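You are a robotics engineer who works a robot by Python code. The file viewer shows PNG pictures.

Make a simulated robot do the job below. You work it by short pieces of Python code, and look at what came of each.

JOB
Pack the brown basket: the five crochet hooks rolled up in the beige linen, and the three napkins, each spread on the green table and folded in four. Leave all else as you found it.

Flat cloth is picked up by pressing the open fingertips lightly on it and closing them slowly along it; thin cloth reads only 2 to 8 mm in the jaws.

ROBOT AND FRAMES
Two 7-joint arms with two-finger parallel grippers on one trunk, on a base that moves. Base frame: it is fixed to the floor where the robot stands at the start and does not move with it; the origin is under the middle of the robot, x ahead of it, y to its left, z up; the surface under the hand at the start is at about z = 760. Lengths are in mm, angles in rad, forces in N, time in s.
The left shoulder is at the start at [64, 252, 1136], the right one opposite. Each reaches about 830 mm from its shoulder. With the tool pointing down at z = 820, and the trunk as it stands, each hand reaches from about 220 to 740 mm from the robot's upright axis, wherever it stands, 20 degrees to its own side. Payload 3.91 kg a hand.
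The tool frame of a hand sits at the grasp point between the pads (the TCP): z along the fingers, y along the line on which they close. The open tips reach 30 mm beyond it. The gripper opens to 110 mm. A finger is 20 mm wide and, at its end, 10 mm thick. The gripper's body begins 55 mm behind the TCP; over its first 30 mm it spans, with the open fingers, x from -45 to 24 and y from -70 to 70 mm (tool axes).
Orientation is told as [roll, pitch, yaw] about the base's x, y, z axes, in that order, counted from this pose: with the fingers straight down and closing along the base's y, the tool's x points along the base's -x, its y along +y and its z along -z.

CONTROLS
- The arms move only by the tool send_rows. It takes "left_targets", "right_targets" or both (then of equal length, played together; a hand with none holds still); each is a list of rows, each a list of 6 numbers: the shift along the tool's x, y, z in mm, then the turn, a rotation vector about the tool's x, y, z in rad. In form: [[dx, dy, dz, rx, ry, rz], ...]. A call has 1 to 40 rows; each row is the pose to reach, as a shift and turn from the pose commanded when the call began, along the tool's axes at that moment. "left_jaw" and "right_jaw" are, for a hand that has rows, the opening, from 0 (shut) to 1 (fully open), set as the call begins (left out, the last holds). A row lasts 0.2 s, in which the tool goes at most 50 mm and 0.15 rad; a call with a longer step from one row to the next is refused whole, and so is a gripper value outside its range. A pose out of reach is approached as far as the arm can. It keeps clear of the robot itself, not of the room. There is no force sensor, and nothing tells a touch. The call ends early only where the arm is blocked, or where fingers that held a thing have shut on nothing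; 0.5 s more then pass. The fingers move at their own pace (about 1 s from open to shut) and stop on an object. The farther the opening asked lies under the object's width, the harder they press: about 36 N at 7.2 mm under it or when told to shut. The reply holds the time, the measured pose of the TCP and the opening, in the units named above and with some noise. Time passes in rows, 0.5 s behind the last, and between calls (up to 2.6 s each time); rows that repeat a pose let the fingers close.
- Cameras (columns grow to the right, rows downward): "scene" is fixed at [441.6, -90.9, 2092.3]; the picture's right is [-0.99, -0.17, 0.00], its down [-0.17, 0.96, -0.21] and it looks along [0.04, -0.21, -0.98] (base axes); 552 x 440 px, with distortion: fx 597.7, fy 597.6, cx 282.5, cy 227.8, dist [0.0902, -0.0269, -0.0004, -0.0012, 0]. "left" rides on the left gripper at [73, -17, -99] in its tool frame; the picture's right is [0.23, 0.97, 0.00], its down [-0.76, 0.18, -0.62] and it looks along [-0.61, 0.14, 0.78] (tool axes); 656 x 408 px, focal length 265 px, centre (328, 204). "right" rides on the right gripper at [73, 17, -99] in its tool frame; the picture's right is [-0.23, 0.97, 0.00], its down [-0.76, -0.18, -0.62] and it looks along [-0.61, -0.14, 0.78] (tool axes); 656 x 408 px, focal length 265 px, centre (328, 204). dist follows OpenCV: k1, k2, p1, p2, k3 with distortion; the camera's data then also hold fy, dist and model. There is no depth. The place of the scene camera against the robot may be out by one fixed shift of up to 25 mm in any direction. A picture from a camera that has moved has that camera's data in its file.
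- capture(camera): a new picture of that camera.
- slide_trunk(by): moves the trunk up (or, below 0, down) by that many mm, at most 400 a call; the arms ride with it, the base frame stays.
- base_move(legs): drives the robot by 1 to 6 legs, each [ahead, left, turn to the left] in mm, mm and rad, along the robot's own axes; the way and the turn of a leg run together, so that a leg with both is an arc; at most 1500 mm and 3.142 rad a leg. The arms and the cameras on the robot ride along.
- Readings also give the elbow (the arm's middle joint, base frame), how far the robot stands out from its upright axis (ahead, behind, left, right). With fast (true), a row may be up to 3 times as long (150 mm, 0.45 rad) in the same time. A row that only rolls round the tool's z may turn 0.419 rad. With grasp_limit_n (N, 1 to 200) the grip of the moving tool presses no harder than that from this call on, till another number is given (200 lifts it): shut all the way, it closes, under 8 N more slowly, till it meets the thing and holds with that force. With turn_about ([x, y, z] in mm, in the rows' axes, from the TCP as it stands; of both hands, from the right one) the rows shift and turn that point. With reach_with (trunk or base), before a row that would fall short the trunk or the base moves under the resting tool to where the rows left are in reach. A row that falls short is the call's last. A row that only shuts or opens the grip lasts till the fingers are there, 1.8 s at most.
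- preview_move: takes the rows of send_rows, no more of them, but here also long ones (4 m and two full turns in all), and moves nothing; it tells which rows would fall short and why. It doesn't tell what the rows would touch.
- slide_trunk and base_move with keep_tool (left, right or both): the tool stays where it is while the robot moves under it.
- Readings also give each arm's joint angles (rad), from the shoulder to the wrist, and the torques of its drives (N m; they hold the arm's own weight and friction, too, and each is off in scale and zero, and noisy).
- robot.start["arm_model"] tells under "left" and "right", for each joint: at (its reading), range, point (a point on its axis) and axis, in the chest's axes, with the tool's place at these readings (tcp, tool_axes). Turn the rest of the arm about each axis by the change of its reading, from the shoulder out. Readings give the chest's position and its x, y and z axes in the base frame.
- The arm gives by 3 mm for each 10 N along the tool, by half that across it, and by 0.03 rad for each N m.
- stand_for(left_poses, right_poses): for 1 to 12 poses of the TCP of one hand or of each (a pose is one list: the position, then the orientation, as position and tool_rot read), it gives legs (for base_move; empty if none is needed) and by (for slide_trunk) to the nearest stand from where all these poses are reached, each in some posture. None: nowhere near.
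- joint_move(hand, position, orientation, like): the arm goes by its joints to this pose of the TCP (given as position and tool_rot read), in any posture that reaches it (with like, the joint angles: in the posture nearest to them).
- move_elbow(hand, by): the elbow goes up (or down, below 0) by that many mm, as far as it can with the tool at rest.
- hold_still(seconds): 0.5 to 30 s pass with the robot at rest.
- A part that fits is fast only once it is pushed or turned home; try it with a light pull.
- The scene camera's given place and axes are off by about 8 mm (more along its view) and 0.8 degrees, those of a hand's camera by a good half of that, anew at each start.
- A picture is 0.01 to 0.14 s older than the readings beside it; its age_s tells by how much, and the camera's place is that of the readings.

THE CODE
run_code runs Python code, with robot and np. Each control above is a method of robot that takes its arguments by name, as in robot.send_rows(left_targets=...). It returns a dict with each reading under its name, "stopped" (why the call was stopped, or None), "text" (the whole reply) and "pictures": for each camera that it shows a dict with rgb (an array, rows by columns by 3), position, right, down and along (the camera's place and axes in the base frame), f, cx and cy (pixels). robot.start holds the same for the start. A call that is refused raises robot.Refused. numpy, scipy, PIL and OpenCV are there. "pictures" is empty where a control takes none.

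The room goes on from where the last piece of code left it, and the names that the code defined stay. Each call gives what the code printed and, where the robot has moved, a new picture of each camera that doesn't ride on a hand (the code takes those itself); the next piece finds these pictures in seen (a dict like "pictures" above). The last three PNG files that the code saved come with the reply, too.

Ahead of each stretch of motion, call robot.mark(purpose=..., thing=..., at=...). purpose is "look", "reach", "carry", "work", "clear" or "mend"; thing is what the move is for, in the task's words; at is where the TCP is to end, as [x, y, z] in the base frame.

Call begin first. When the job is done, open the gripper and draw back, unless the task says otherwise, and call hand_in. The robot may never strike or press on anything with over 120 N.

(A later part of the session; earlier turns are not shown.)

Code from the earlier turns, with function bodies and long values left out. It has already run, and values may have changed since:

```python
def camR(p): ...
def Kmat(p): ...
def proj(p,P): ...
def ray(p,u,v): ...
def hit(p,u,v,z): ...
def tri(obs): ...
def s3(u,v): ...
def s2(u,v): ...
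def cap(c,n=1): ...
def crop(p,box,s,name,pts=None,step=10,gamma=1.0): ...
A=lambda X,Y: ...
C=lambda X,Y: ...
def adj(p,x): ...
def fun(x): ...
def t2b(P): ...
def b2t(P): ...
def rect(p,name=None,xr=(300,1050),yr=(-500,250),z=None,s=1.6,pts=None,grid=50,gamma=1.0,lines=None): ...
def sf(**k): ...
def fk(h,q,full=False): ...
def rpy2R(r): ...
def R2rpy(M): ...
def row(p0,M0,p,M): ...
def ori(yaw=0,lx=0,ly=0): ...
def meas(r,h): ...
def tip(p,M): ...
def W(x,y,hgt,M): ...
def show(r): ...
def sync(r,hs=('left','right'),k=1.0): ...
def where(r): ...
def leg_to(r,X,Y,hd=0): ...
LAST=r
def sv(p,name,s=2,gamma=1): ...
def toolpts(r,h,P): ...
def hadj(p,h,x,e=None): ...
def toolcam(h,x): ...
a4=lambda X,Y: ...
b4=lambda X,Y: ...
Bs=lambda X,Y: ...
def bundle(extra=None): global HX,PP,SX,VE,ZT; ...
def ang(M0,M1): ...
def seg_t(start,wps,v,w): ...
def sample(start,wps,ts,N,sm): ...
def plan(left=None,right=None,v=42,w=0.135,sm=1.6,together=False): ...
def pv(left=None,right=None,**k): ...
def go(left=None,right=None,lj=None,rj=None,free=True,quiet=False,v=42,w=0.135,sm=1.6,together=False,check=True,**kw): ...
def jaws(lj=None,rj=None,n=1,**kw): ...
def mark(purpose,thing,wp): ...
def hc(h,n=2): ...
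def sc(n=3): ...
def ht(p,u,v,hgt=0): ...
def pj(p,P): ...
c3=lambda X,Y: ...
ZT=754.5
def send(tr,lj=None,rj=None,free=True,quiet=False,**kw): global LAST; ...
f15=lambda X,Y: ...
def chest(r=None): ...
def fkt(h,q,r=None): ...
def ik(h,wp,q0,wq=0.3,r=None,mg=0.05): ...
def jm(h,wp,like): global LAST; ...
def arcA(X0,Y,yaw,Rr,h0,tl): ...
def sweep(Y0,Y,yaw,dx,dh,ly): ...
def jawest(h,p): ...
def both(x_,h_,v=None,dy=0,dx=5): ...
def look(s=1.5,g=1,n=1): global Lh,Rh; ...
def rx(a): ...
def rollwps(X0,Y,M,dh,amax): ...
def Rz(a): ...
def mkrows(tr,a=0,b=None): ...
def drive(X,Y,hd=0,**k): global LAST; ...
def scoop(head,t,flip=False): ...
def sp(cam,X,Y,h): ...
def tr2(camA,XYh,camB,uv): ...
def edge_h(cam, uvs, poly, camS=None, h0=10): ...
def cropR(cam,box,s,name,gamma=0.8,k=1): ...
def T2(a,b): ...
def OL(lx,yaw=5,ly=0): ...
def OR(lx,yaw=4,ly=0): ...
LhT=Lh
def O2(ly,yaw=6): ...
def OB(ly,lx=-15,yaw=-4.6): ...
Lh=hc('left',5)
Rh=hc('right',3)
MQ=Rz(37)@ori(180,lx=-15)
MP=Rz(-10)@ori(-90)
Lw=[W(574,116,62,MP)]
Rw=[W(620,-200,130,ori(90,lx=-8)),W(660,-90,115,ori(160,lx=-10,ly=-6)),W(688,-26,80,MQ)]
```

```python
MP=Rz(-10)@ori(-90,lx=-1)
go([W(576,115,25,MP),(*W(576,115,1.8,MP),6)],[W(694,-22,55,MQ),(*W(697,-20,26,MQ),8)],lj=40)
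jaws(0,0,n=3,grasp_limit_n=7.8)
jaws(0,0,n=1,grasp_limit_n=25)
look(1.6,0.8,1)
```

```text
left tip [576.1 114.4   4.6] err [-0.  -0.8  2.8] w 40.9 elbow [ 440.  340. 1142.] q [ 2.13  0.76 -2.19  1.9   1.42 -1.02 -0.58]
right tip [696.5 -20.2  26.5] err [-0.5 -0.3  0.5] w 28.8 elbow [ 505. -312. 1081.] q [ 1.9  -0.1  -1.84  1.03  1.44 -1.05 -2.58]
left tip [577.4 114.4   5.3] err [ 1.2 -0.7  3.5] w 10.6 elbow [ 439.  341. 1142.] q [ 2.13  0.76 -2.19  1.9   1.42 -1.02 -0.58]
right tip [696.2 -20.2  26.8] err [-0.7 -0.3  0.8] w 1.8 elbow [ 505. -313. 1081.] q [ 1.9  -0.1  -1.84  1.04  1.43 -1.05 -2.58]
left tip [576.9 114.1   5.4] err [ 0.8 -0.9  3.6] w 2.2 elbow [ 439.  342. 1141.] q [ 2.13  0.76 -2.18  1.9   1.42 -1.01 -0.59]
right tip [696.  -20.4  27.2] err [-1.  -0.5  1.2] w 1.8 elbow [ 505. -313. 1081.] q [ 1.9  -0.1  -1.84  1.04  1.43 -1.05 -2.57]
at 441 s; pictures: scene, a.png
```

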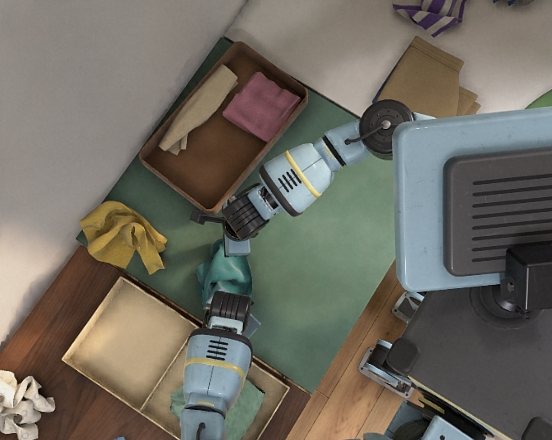

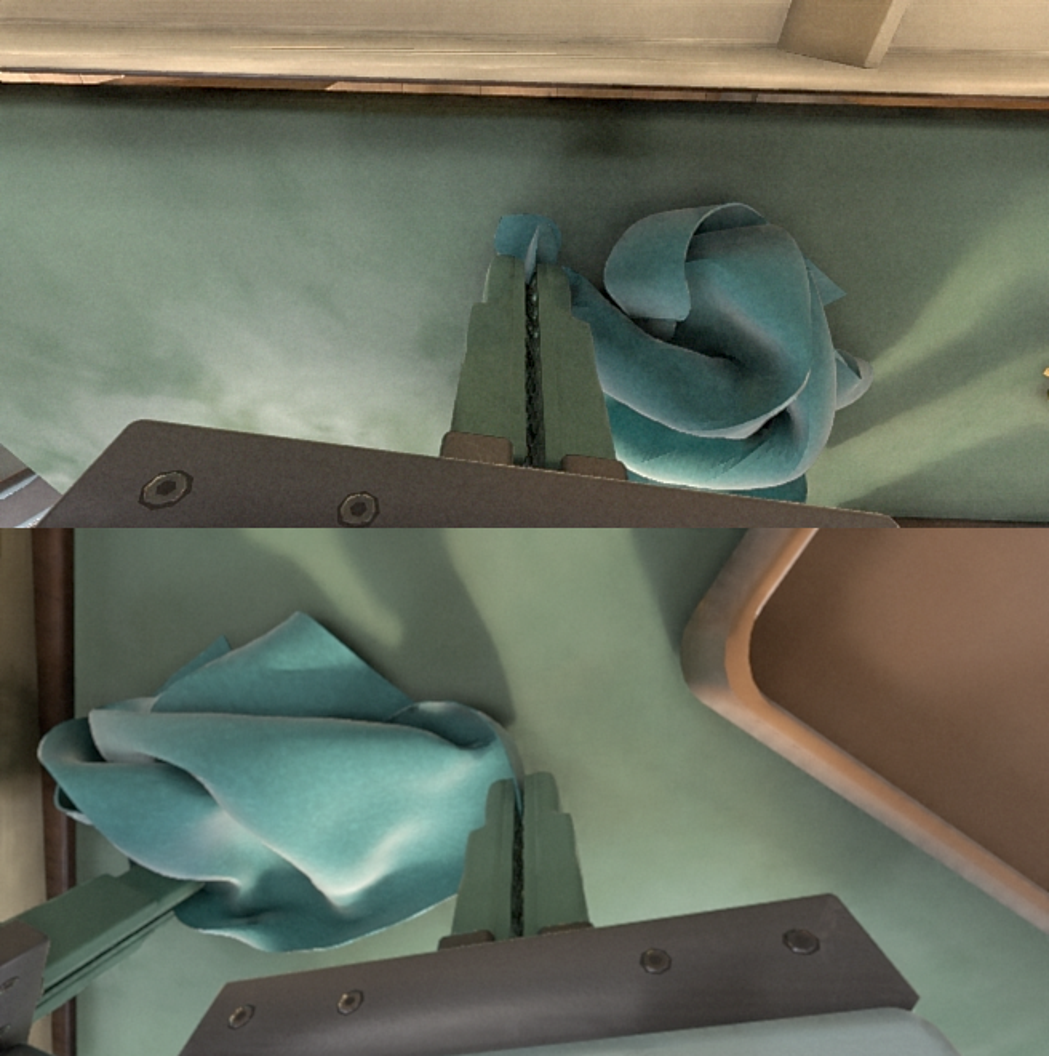

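```python
ML=ori(-90,ly=12); MR=ori(90,ly=-25)
Lw=[(*W(576,112,70,MP),18),W(560,50,215,ori(-95,ly=6)),W(520,-85,300,ML)]
Rw=[(*W(684,-32,90,Rz(25)@ori(180,lx=-15)),18),W(612,-150,220,Rz(55)@ori(90,ly=-8)),W(525,-312,302,MR)]
tr=plan(Lw,Rw,30,0.135,1.6,True)
for (pl,Ml),(pr,Mr) in zip(tr['left'],tr['right']):
    print(np.round(np.linalg.norm(tip(pl,Ml)+[5,-6,3]-tip(pr,Mr))),end=' ')
mark('work','teal napkin',Rw[-1])
go(Lw,Rw,v=30,together=True)
look(1.6,0.8,1)
S=sc(1); crop(S,(270,100,410,280),5,'b.png')
```

```text
175.0 174.0 174.0 173.0 174.0 175.0 178.0 180.0 183.0 187.0 190.0 194.0 198.0 201.0 203.0 205.0 207.0 210.0 213.0 217.0 220.0 221.0 left tip [519.8 -87.7 300.3] err [-0.2 -2.5  0.3] w 2.2 elbow [ 447.  258. 1291.] q [ 2.59  0.48 -1.76  1.98  2.08 -1.24 -0.16]
right tip [ 523.6 -309.5  302.5] err [-1.4  2.2  0.3] w 1.8 elbow [ 352. -655. 1196.] q [ 2.38  1.09 -1.58  2.13  2.08 -1.34 -0.51]
at 448 s; pictures: scene, a.png, b.png
```

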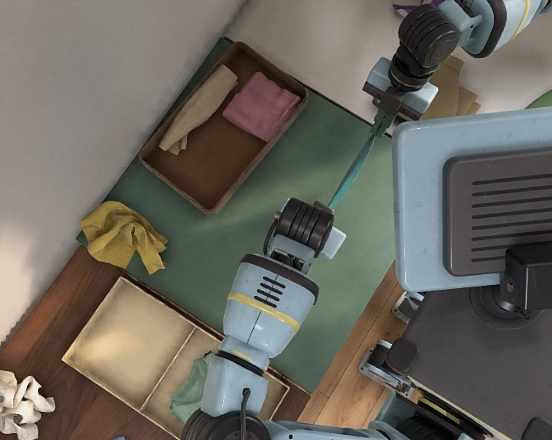

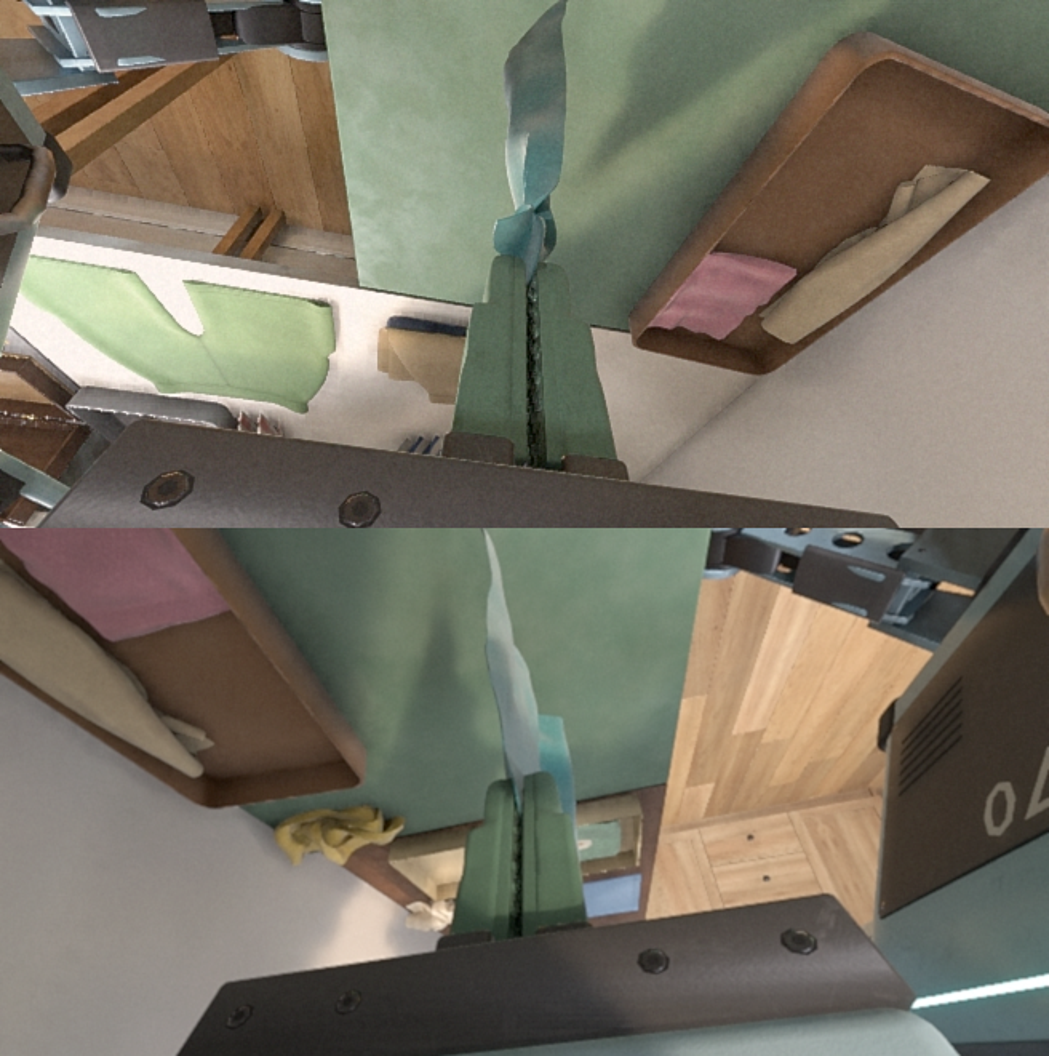

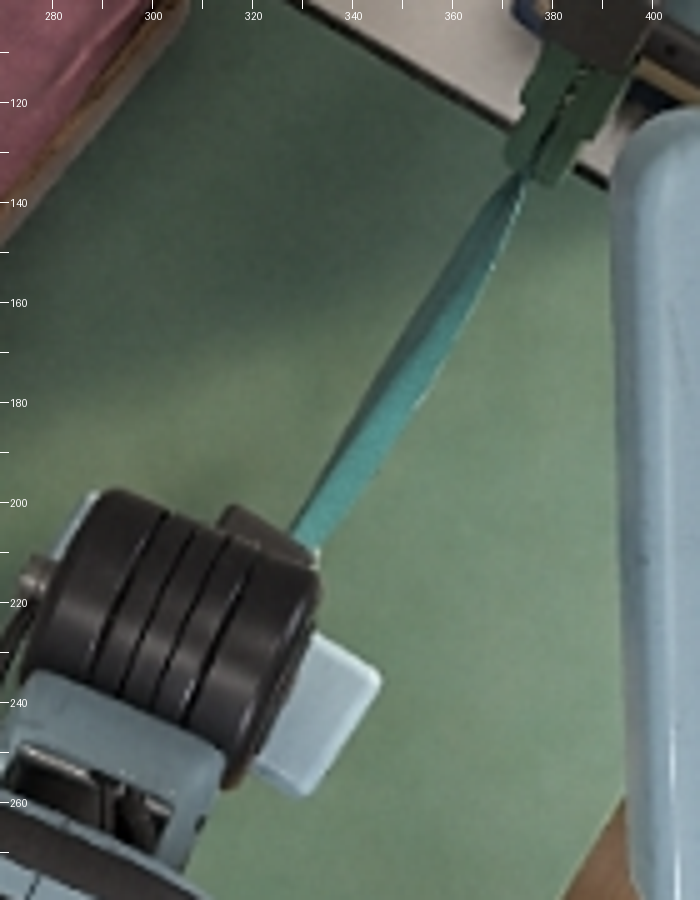

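```python
ML=ori(-90,lx=24,ly=10); MR=ori(90,lx=24,ly=-22)
ML2=ori(-90,lx=19,ly=6); MR2=ori(90,lx=18,ly=-14)
yl,yr=-88,-305
Lw=[W(412,yl,272,ML),W(415,yl,222,ML),W(510,yl,125,ML),W(600,yl,40,ML2),(*W(648,yl,15,ML2),14)]
Rw=[W(417,yr,274,MR),W(420,yr,224,MR),W(515,yr,127,MR),W(605,yr,43,MR2),(*W(653,yr,18,MR2),14)]
mark('work','teal napkin',Rw[-1])
go(Lw,Rw,v=22,together=True)
look(1.6,0.8,1)
S=sc(2)
rect(S,'b.png',xr=(380,740),yr=(-400,-20),z=ZT+5,s=2.6,grid=50,gamma=0.8)
```

```text
left tip [647.  -88.1  14.6] err [-1.  -0.  -0.4] w 2.2 elbow [ 511.  132. 1089.] q [ 1.93  0.09 -1.96  0.96  2.05 -1.33 -0.81]
right tip [ 652.2 -305.3   19.6] err [-0.6 -0.5  1.5] w 1.8 elbow [ 479. -517. 1083.] q [ 1.88  0.53 -1.82  1.19  1.97 -1.33 -1.01]
at 454 s; pictures: scene, a.png, b.png
```

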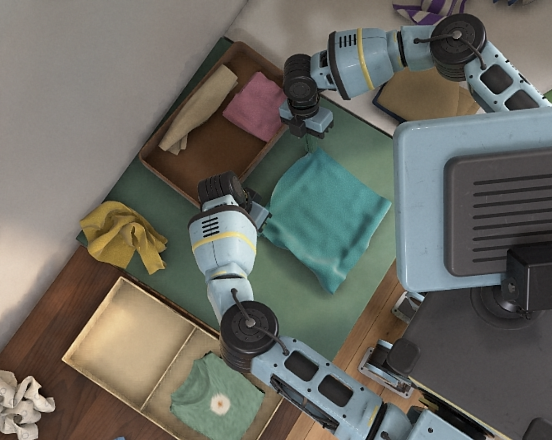

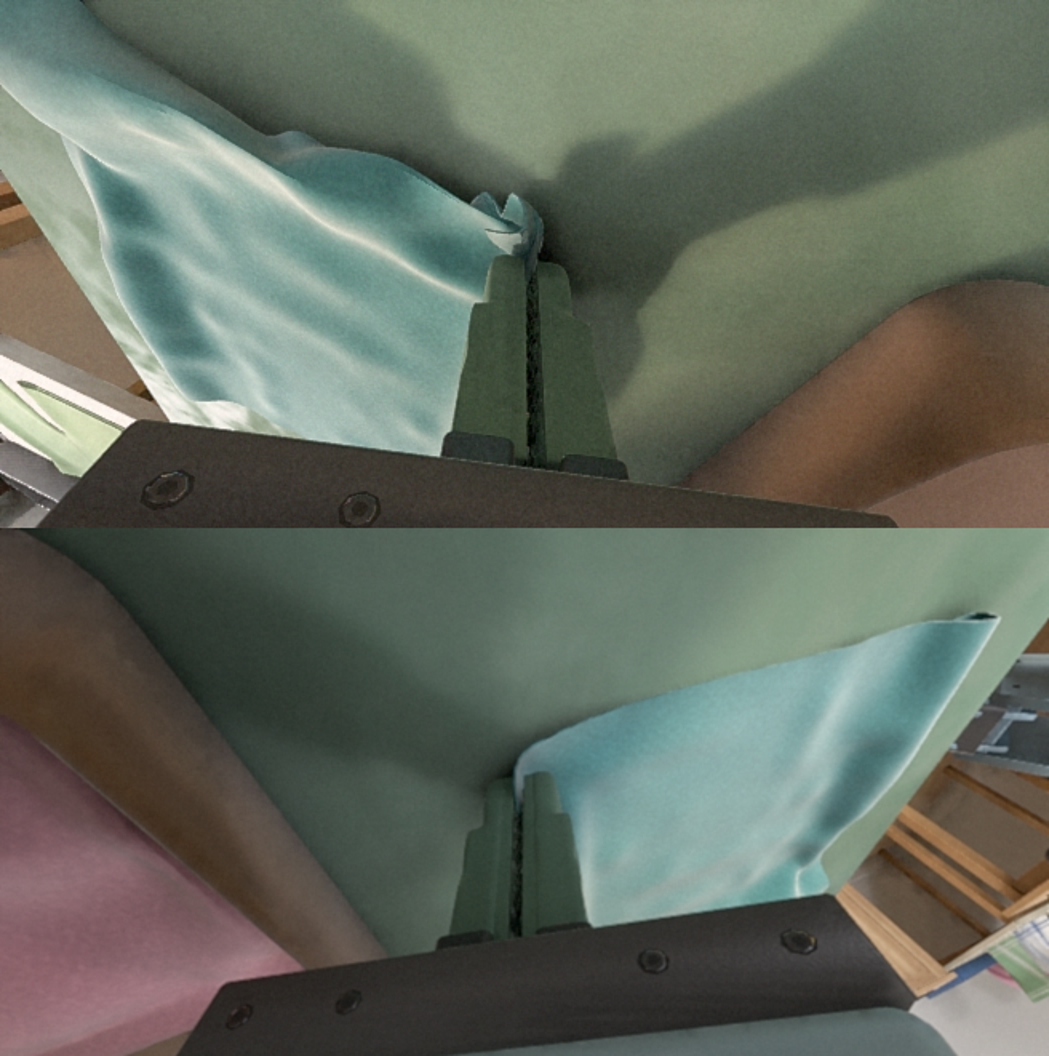

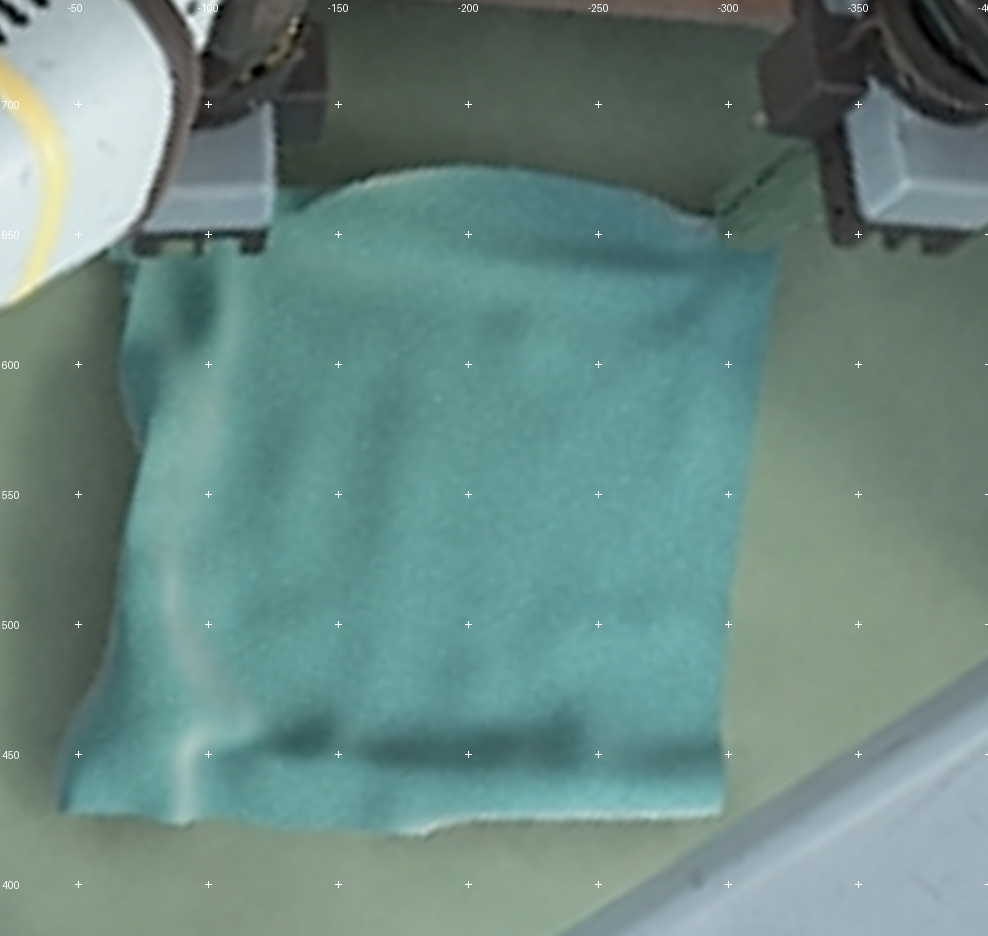

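```python
ML3=ori(-90,lx=0,ly=6); MR3=ori(90,lx=0,ly=-10)
mark('work','teal napkin',W(692,-305,18,MR3))
go([(*W(688,yl,15,ML3),8)],[(*W(692,-305,18,MR3),8)],together=True)
look(1.6,0.8,1)
S=sc(2)
rect(S,'b.png',xr=(380,740),yr=(-400,-20),z=ZT+5,s=2.6,grid=50,gamma=0.8)
```

```text
left tip [687.  -87.6  15.5] err [-0.9  0.3  0.5] w 2.2 elbow [ 513.  153. 1120.] q [ 2.03  0.15 -2.06  1.2   1.82 -1.02 -0.6 ]
right tip [ 692.1 -304.4   19.6] err [0.1 0.4 1.6] w 1.8 elbow [ 475. -531. 1103.] q [ 1.96  0.57 -1.9   1.38  1.72 -1.07 -0.82]
at 455 s; pictures: scene, a.png, b.png
```

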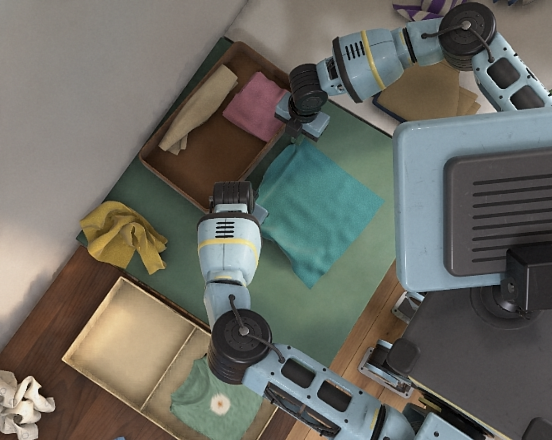

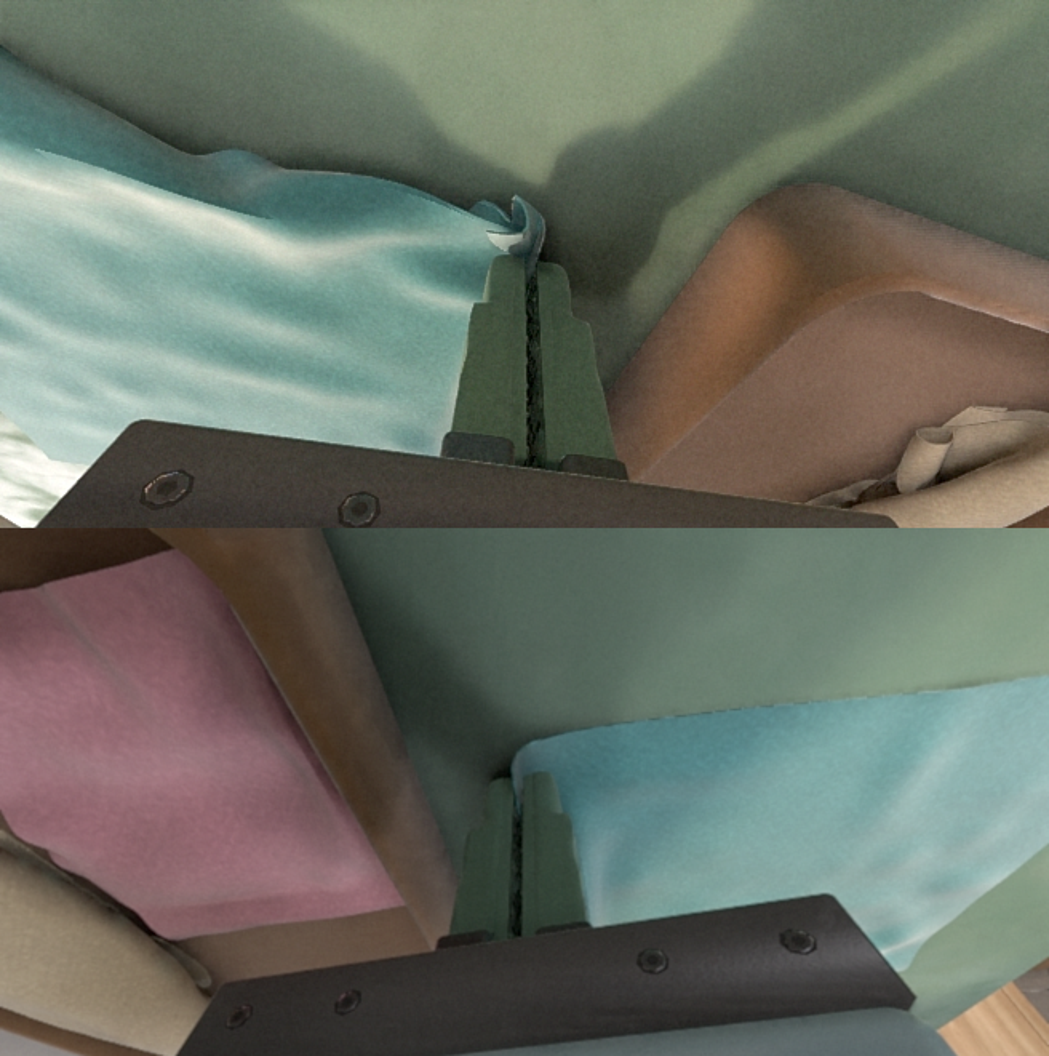

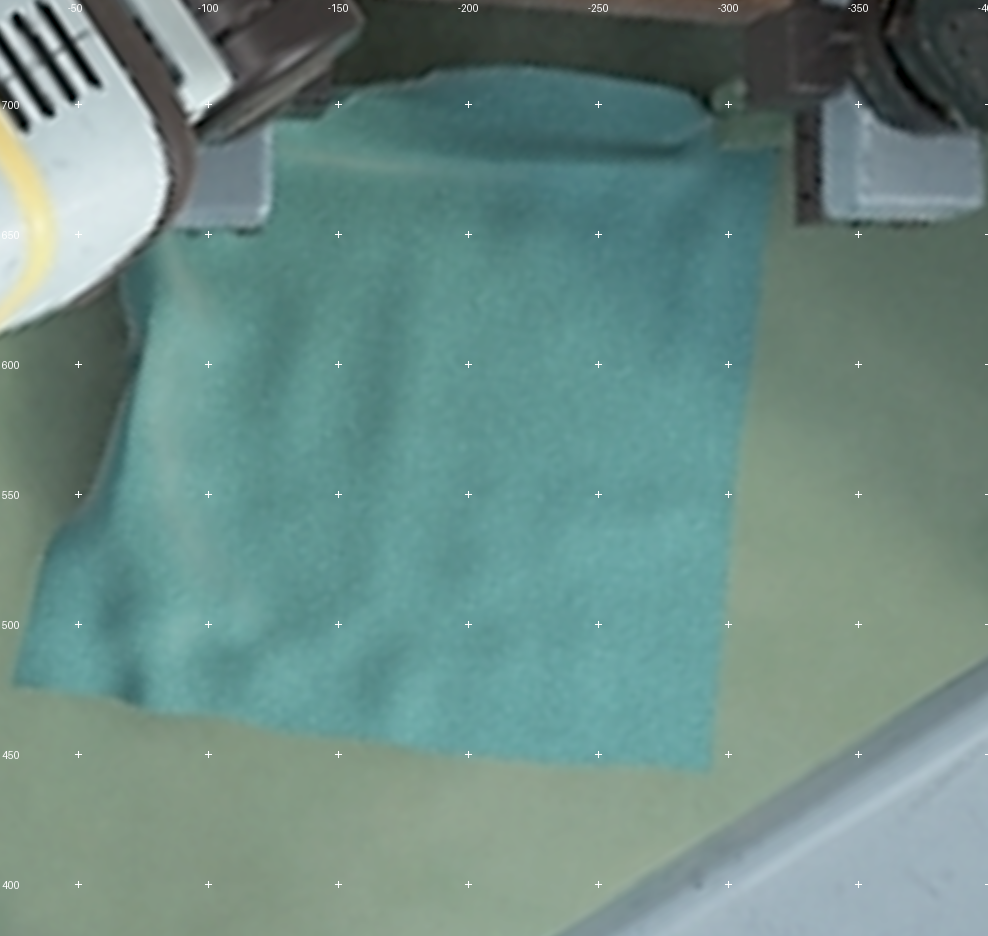

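```python
MLs=ori(-90,ly=4); MRs=ori(90,ly=-5)
mark('clear','teal napkin',W(700,-20,60,MLs))
go([(*W(688,-87,11,MLs),1.5)],[(*W(693,-305,14,MRs),1.5)],lj=18,rj=14,together=True,w=0.05,quiet=True)
go([(*W(704,-66,8.5,MLs),7),(*W(714,-38,8.5,MLs),8),(*W(712,-18,12,MLs),9),W(690,-15,60,MLs),W(520,-20,70,MLs)],[(*W(707,-312,12,MRs),5),(*W(708,-335,14,MRs),8),W(695,-335,60,MRs),W(490,-290,60,MRs)])
look(1.6,0.8,1)
S=sc(2)
rect(S,'b.png',xr=(400,780),yr=(-380,20),z=ZT+5,s=2.5,grid=50,gamma=0.8)
```

```text
left tip [519.7 -19.9  70.8] err [-0.3  0.   0.8] w 18.2 elbow [ 481.  256. 1206.] q [ 2.32  0.46 -2.19  2.08  1.57 -0.95 -0.03]
right tip [ 489.2 -290.2   60. ] err [-0.8 -0.3  0. ] w 13.9 elbow [ 434. -593. 1144.] q [ 2.12  0.8  -2.03  2.25  1.37 -1.13 -0.1 ]
at 460 s; pictures: scene, a.png, b.png
```

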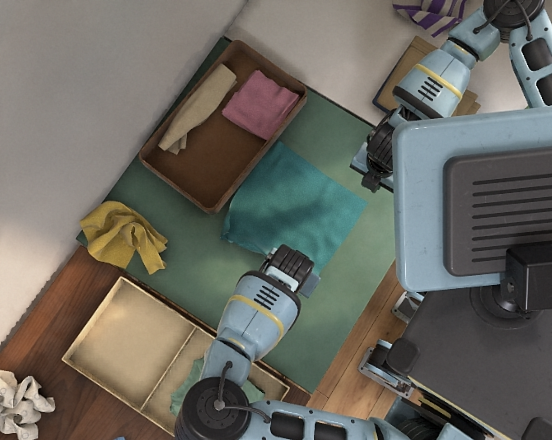

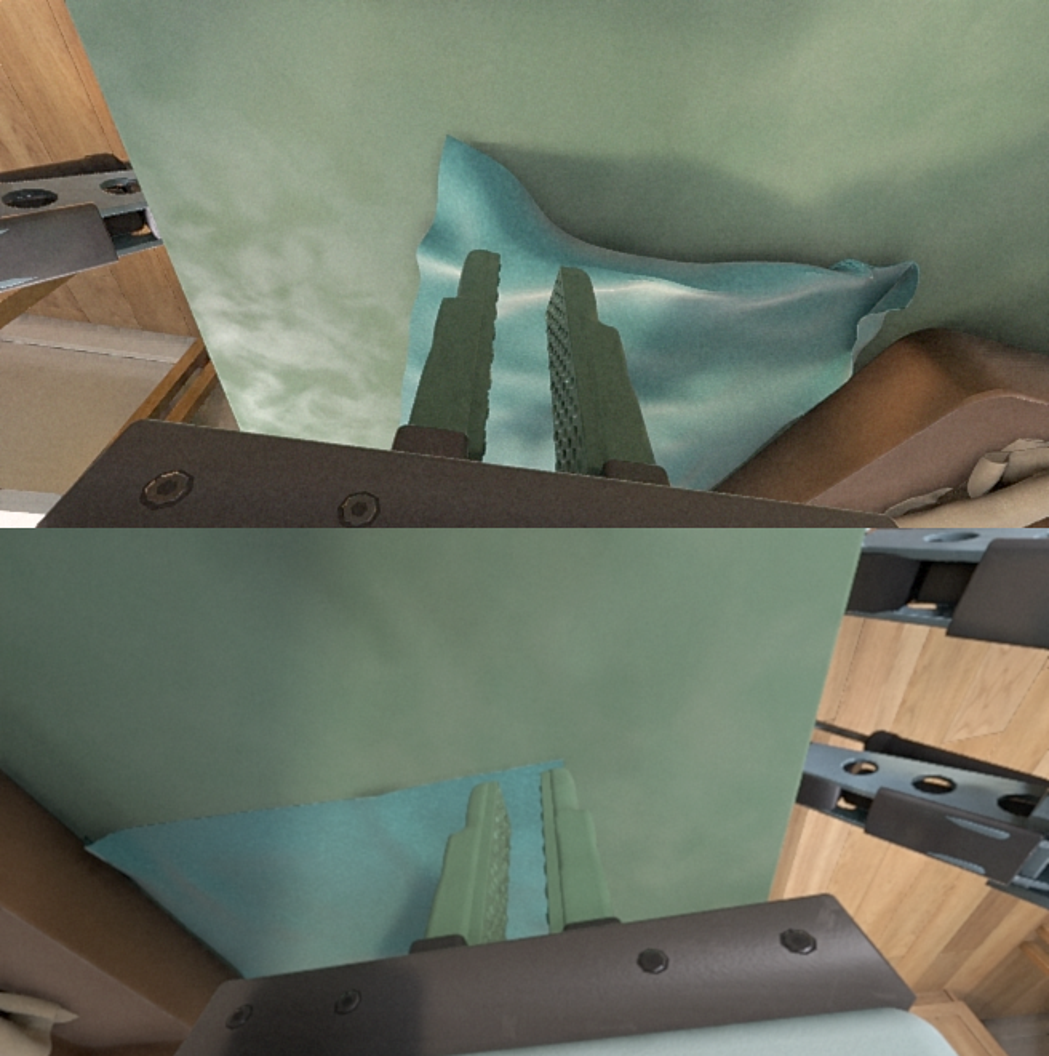

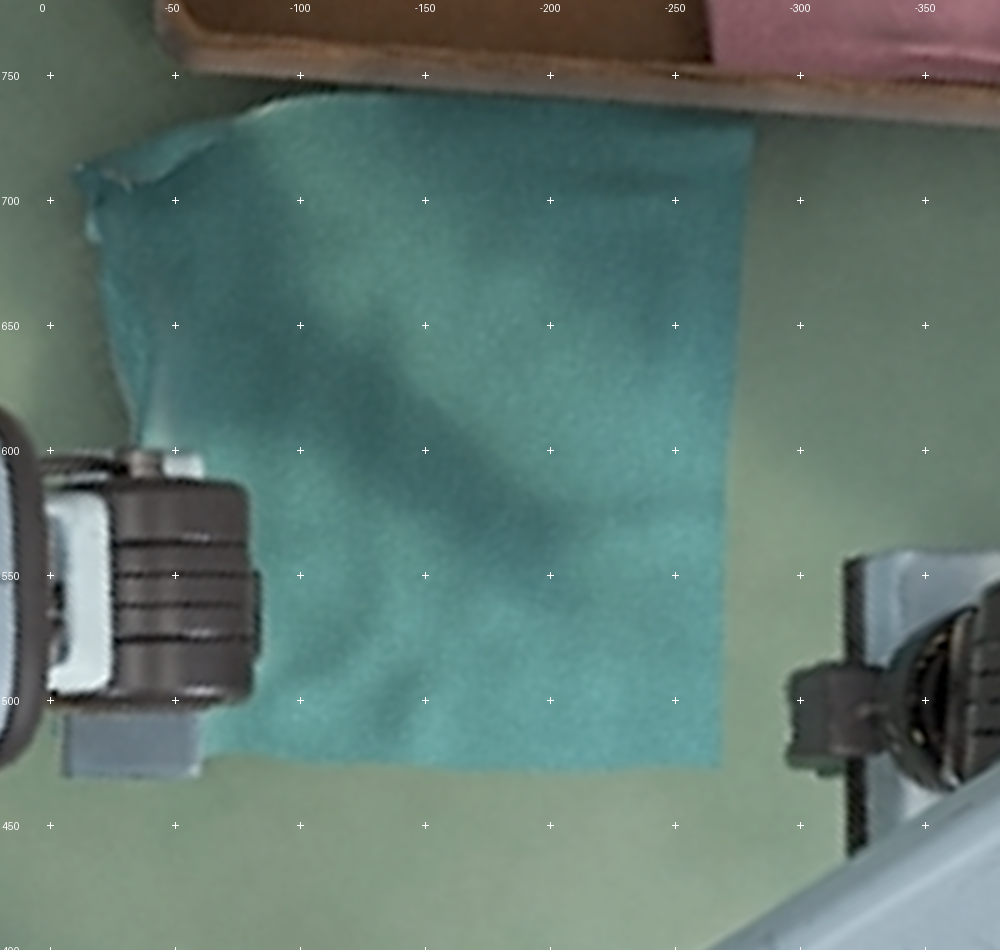

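```python
Lh=hc('left',5)
crop(Lh,(480,140,600,250),8,'a.png',gamma=0.65)
S=sc(5)
rect(S,'b.png',xr=(620,780),yr=(-130,20),z=ZT+10,s=6,grid=20,gamma=0.65)
rect(S,'c.png',xr=(700,1000),yr=(-450,-30),z=ZT+20,s=2.4,grid=50,gamma=0.7)
```

```text
at 460 s; pictures: a.png, b.png, c.png
```

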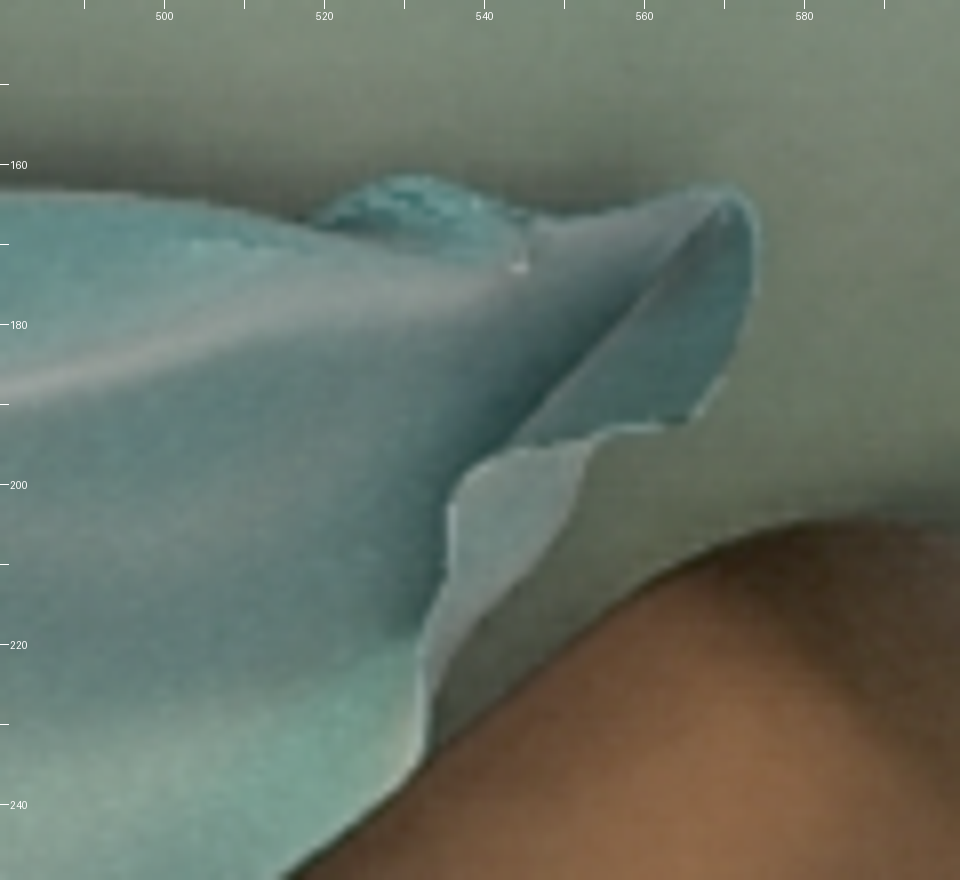

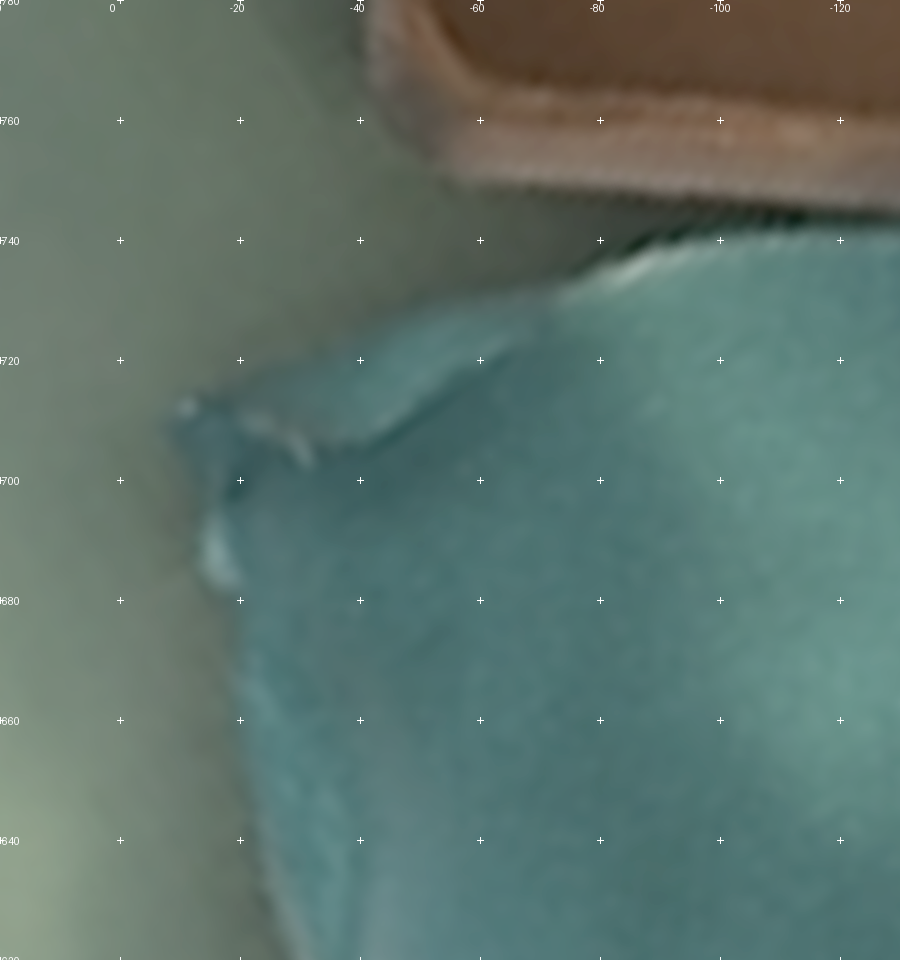

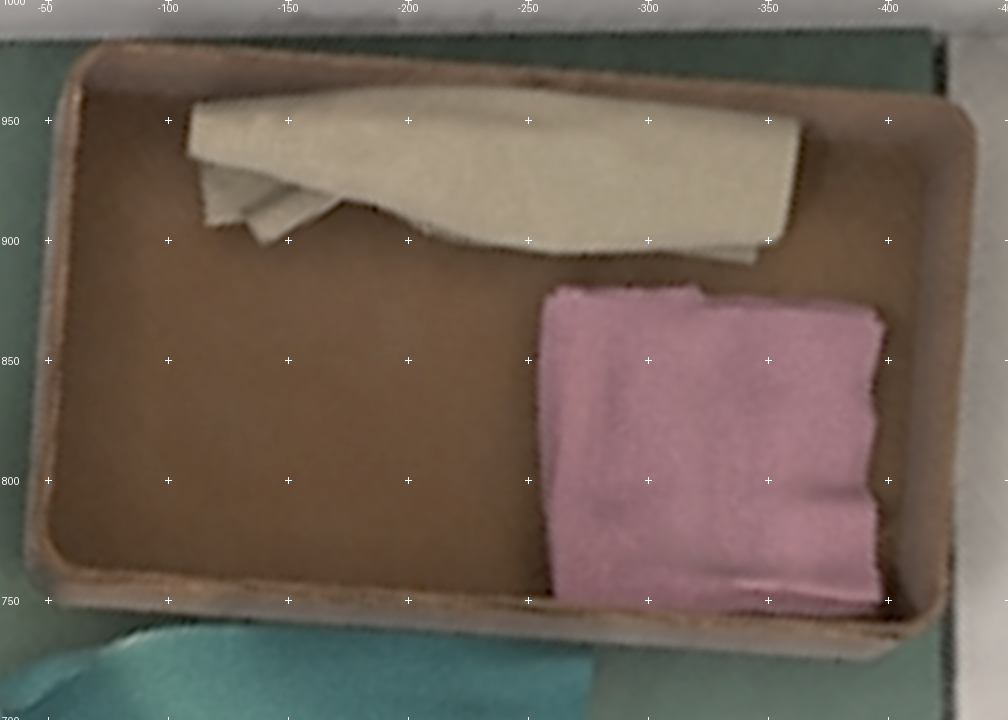

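```python
print(ht(Lh,279,85,2),ht(Rh,351,145,6))
MLs=ori(-90); MRs=ori(90)
mark('work','teal napkin',W(450,-290,6,MRs))
go([W(506,-22,25,MLs),(*W(506,-22,3,MLs),6)],[W(503,-246,27,MRs),(*W(503,-246,5.3,MRs),6)],lj=18,rj=24)
go([(*W(446,-62,3,MLs),9)],[(*W(448,-290,5.3,MRs),9)],together=True)
mark('work','teal napkin',W(690,-30,7,MLs))
MLd=ori(-105,ly=3)
go(left=[(*W(446,-62,14,MLs),6),W(470,-65,50,MLs),W(610,-90,50,MLd)],lj=0)
look(1.6,0.8,1)
S=sc(2)
rect(S,'b.png',xr=(400,780),yr=(-380,20),z=ZT+5,s=2.5,grid=50,gamma=0.8)
```

```text
[482.19  -3.35   2.  ] [ 474.1  -270.62    6.  ]
left tip [505.3 -21.9   5.2] err [-0.7  0.1  2.2] w 18.3 elbow [ 498.  232. 1155.] q [ 2.15  0.38 -2.22  2.02  1.39 -0.98  0.08]
right tip [ 502.8 -246.2    7.5] err [-0.2 -0.1  2.2] w 23.8 elbow [ 479. -524. 1111.] q [ 2.    0.55 -2.04  2.07  1.29 -1.16  0.01]
left tip [446.3 -61.7   5.4] err [0.3 0.3 2.4] w 18.1 elbow [ 508.  192. 1145.] q [ 2.12  0.26 -2.19  2.13  1.29 -1.03  0.35]
right tip [ 448.3 -289.1    7.2] err [0.2 0.9 1.9] w 23.8 elbow [ 451. -568. 1113.] q [ 2.    0.7  -2.12  2.29  1.15 -1.17  0.11]
left tip [609.3 -90.2  50.2] err [-0.5 -0.2  0.2] w 0.0 elbow [ 510.  184. 1151.] q [ 2.12  0.24 -2.02  1.59  1.68 -1.09 -0.53]
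right tip [ 448.  -289.4    7.2] err [-0.1  0.7  1.9] w 23.8 elbow [ 451. -569. 1112.] q [ 2.01  0.7  -2.12  2.29  1.15 -1.17  0.11]
at 467 s; pictures: scene, a.png, b.png
```

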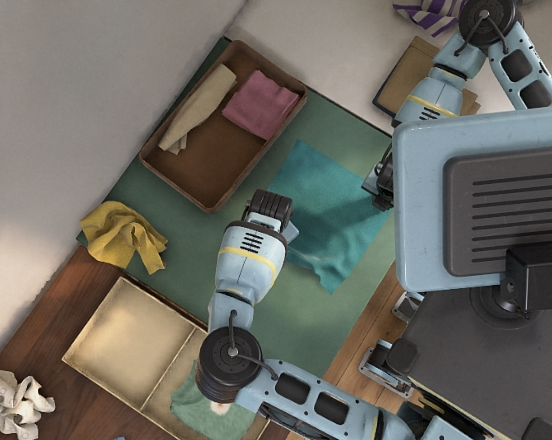

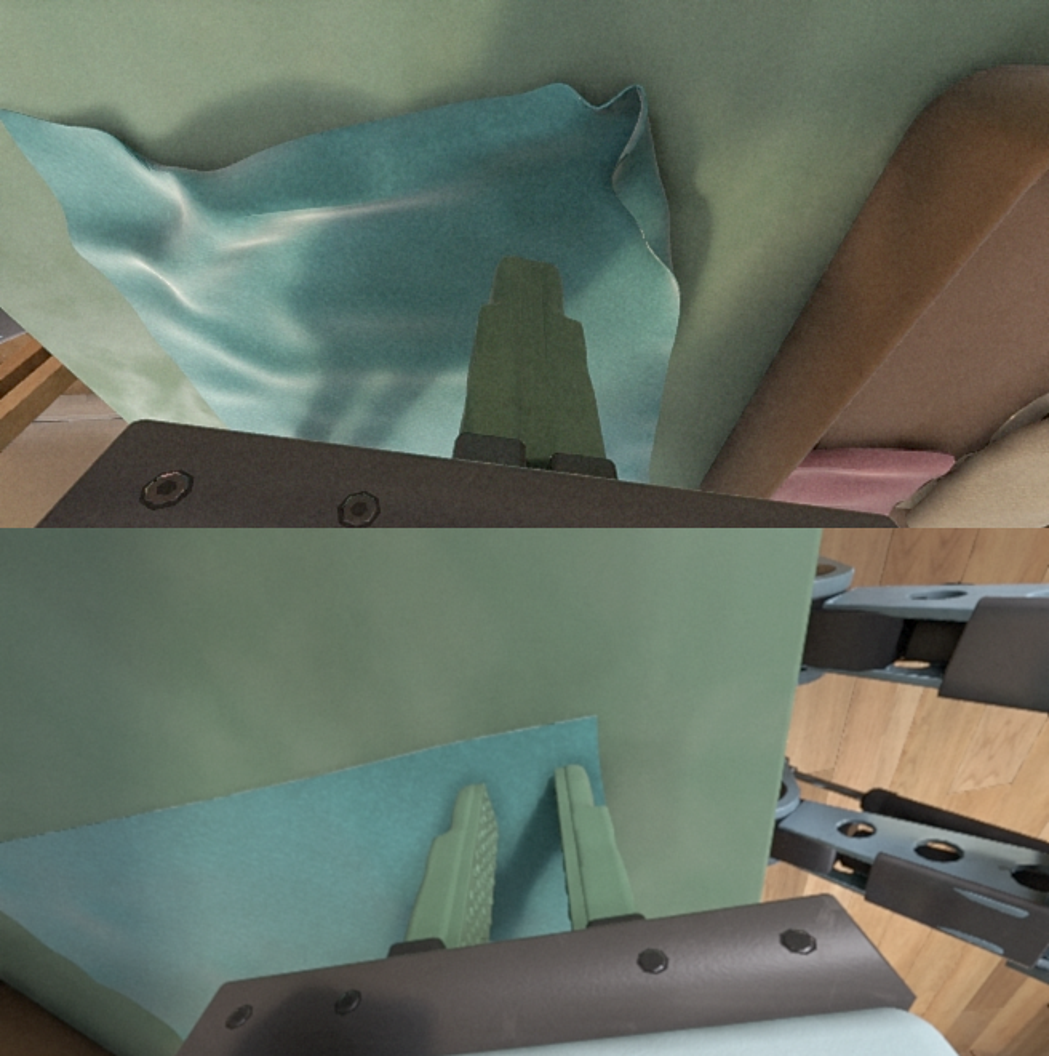

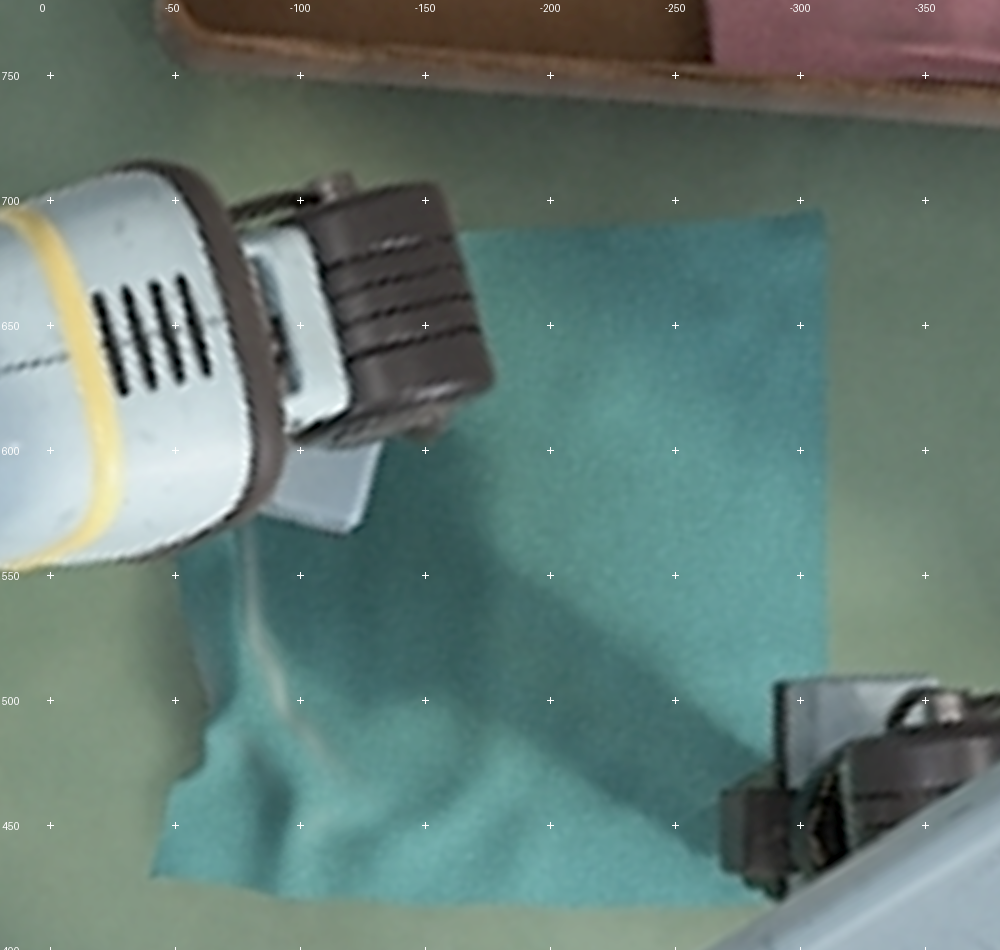

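```python
print([ht(Lh,*uv,h) for uv,h in [((398,53),3),((350,52),3),((385,105),25),((424,185),8),((417,130),3)]])
MLd=ori(-100,ly=2)
mark('work','teal napkin',W(705,-35,9,MLd))
go(left=[(*W(628,-78,9,MLd),12),(*W(668,-56,8.5,MLd),8),(*W(704,-36,9,MLd),8),W(695,-30,55,MLd),W(560,-45,60,ori(-90,ly=5))])
look(1.6,0.8,1)
S=sc(2)
rect(S,'b.png',xr=(400,780),yr=(-380,20),z=ZT+5,s=2.5,grid=50,gamma=0.8)
```

```text
[array([648.75, -43.27,   3.  ]), array([622.99, -41.69,   3.  ]), array([640.36, -62.55,  25.  ]), array([ 677.87, -129.62,    8.  ]), array([666.74, -88.32,   3.  ])]
left tip [559.6 -44.7  59.6] err [-0.4  0.2 -0.4] w 0.0 elbow [ 493.  241. 1173.] q [ 2.2   0.42 -2.09  1.9   1.58 -1.02 -0.14]
right tip [ 448.  -289.3    7.2] err [-0.1  0.7  1.9] w 23.8 elbow [ 452. -568. 1113.] q [ 2.    0.7  -2.12  2.29  1.15 -1.17  0.11]
at 471 s; pictures: scene, a.png, b.png
```

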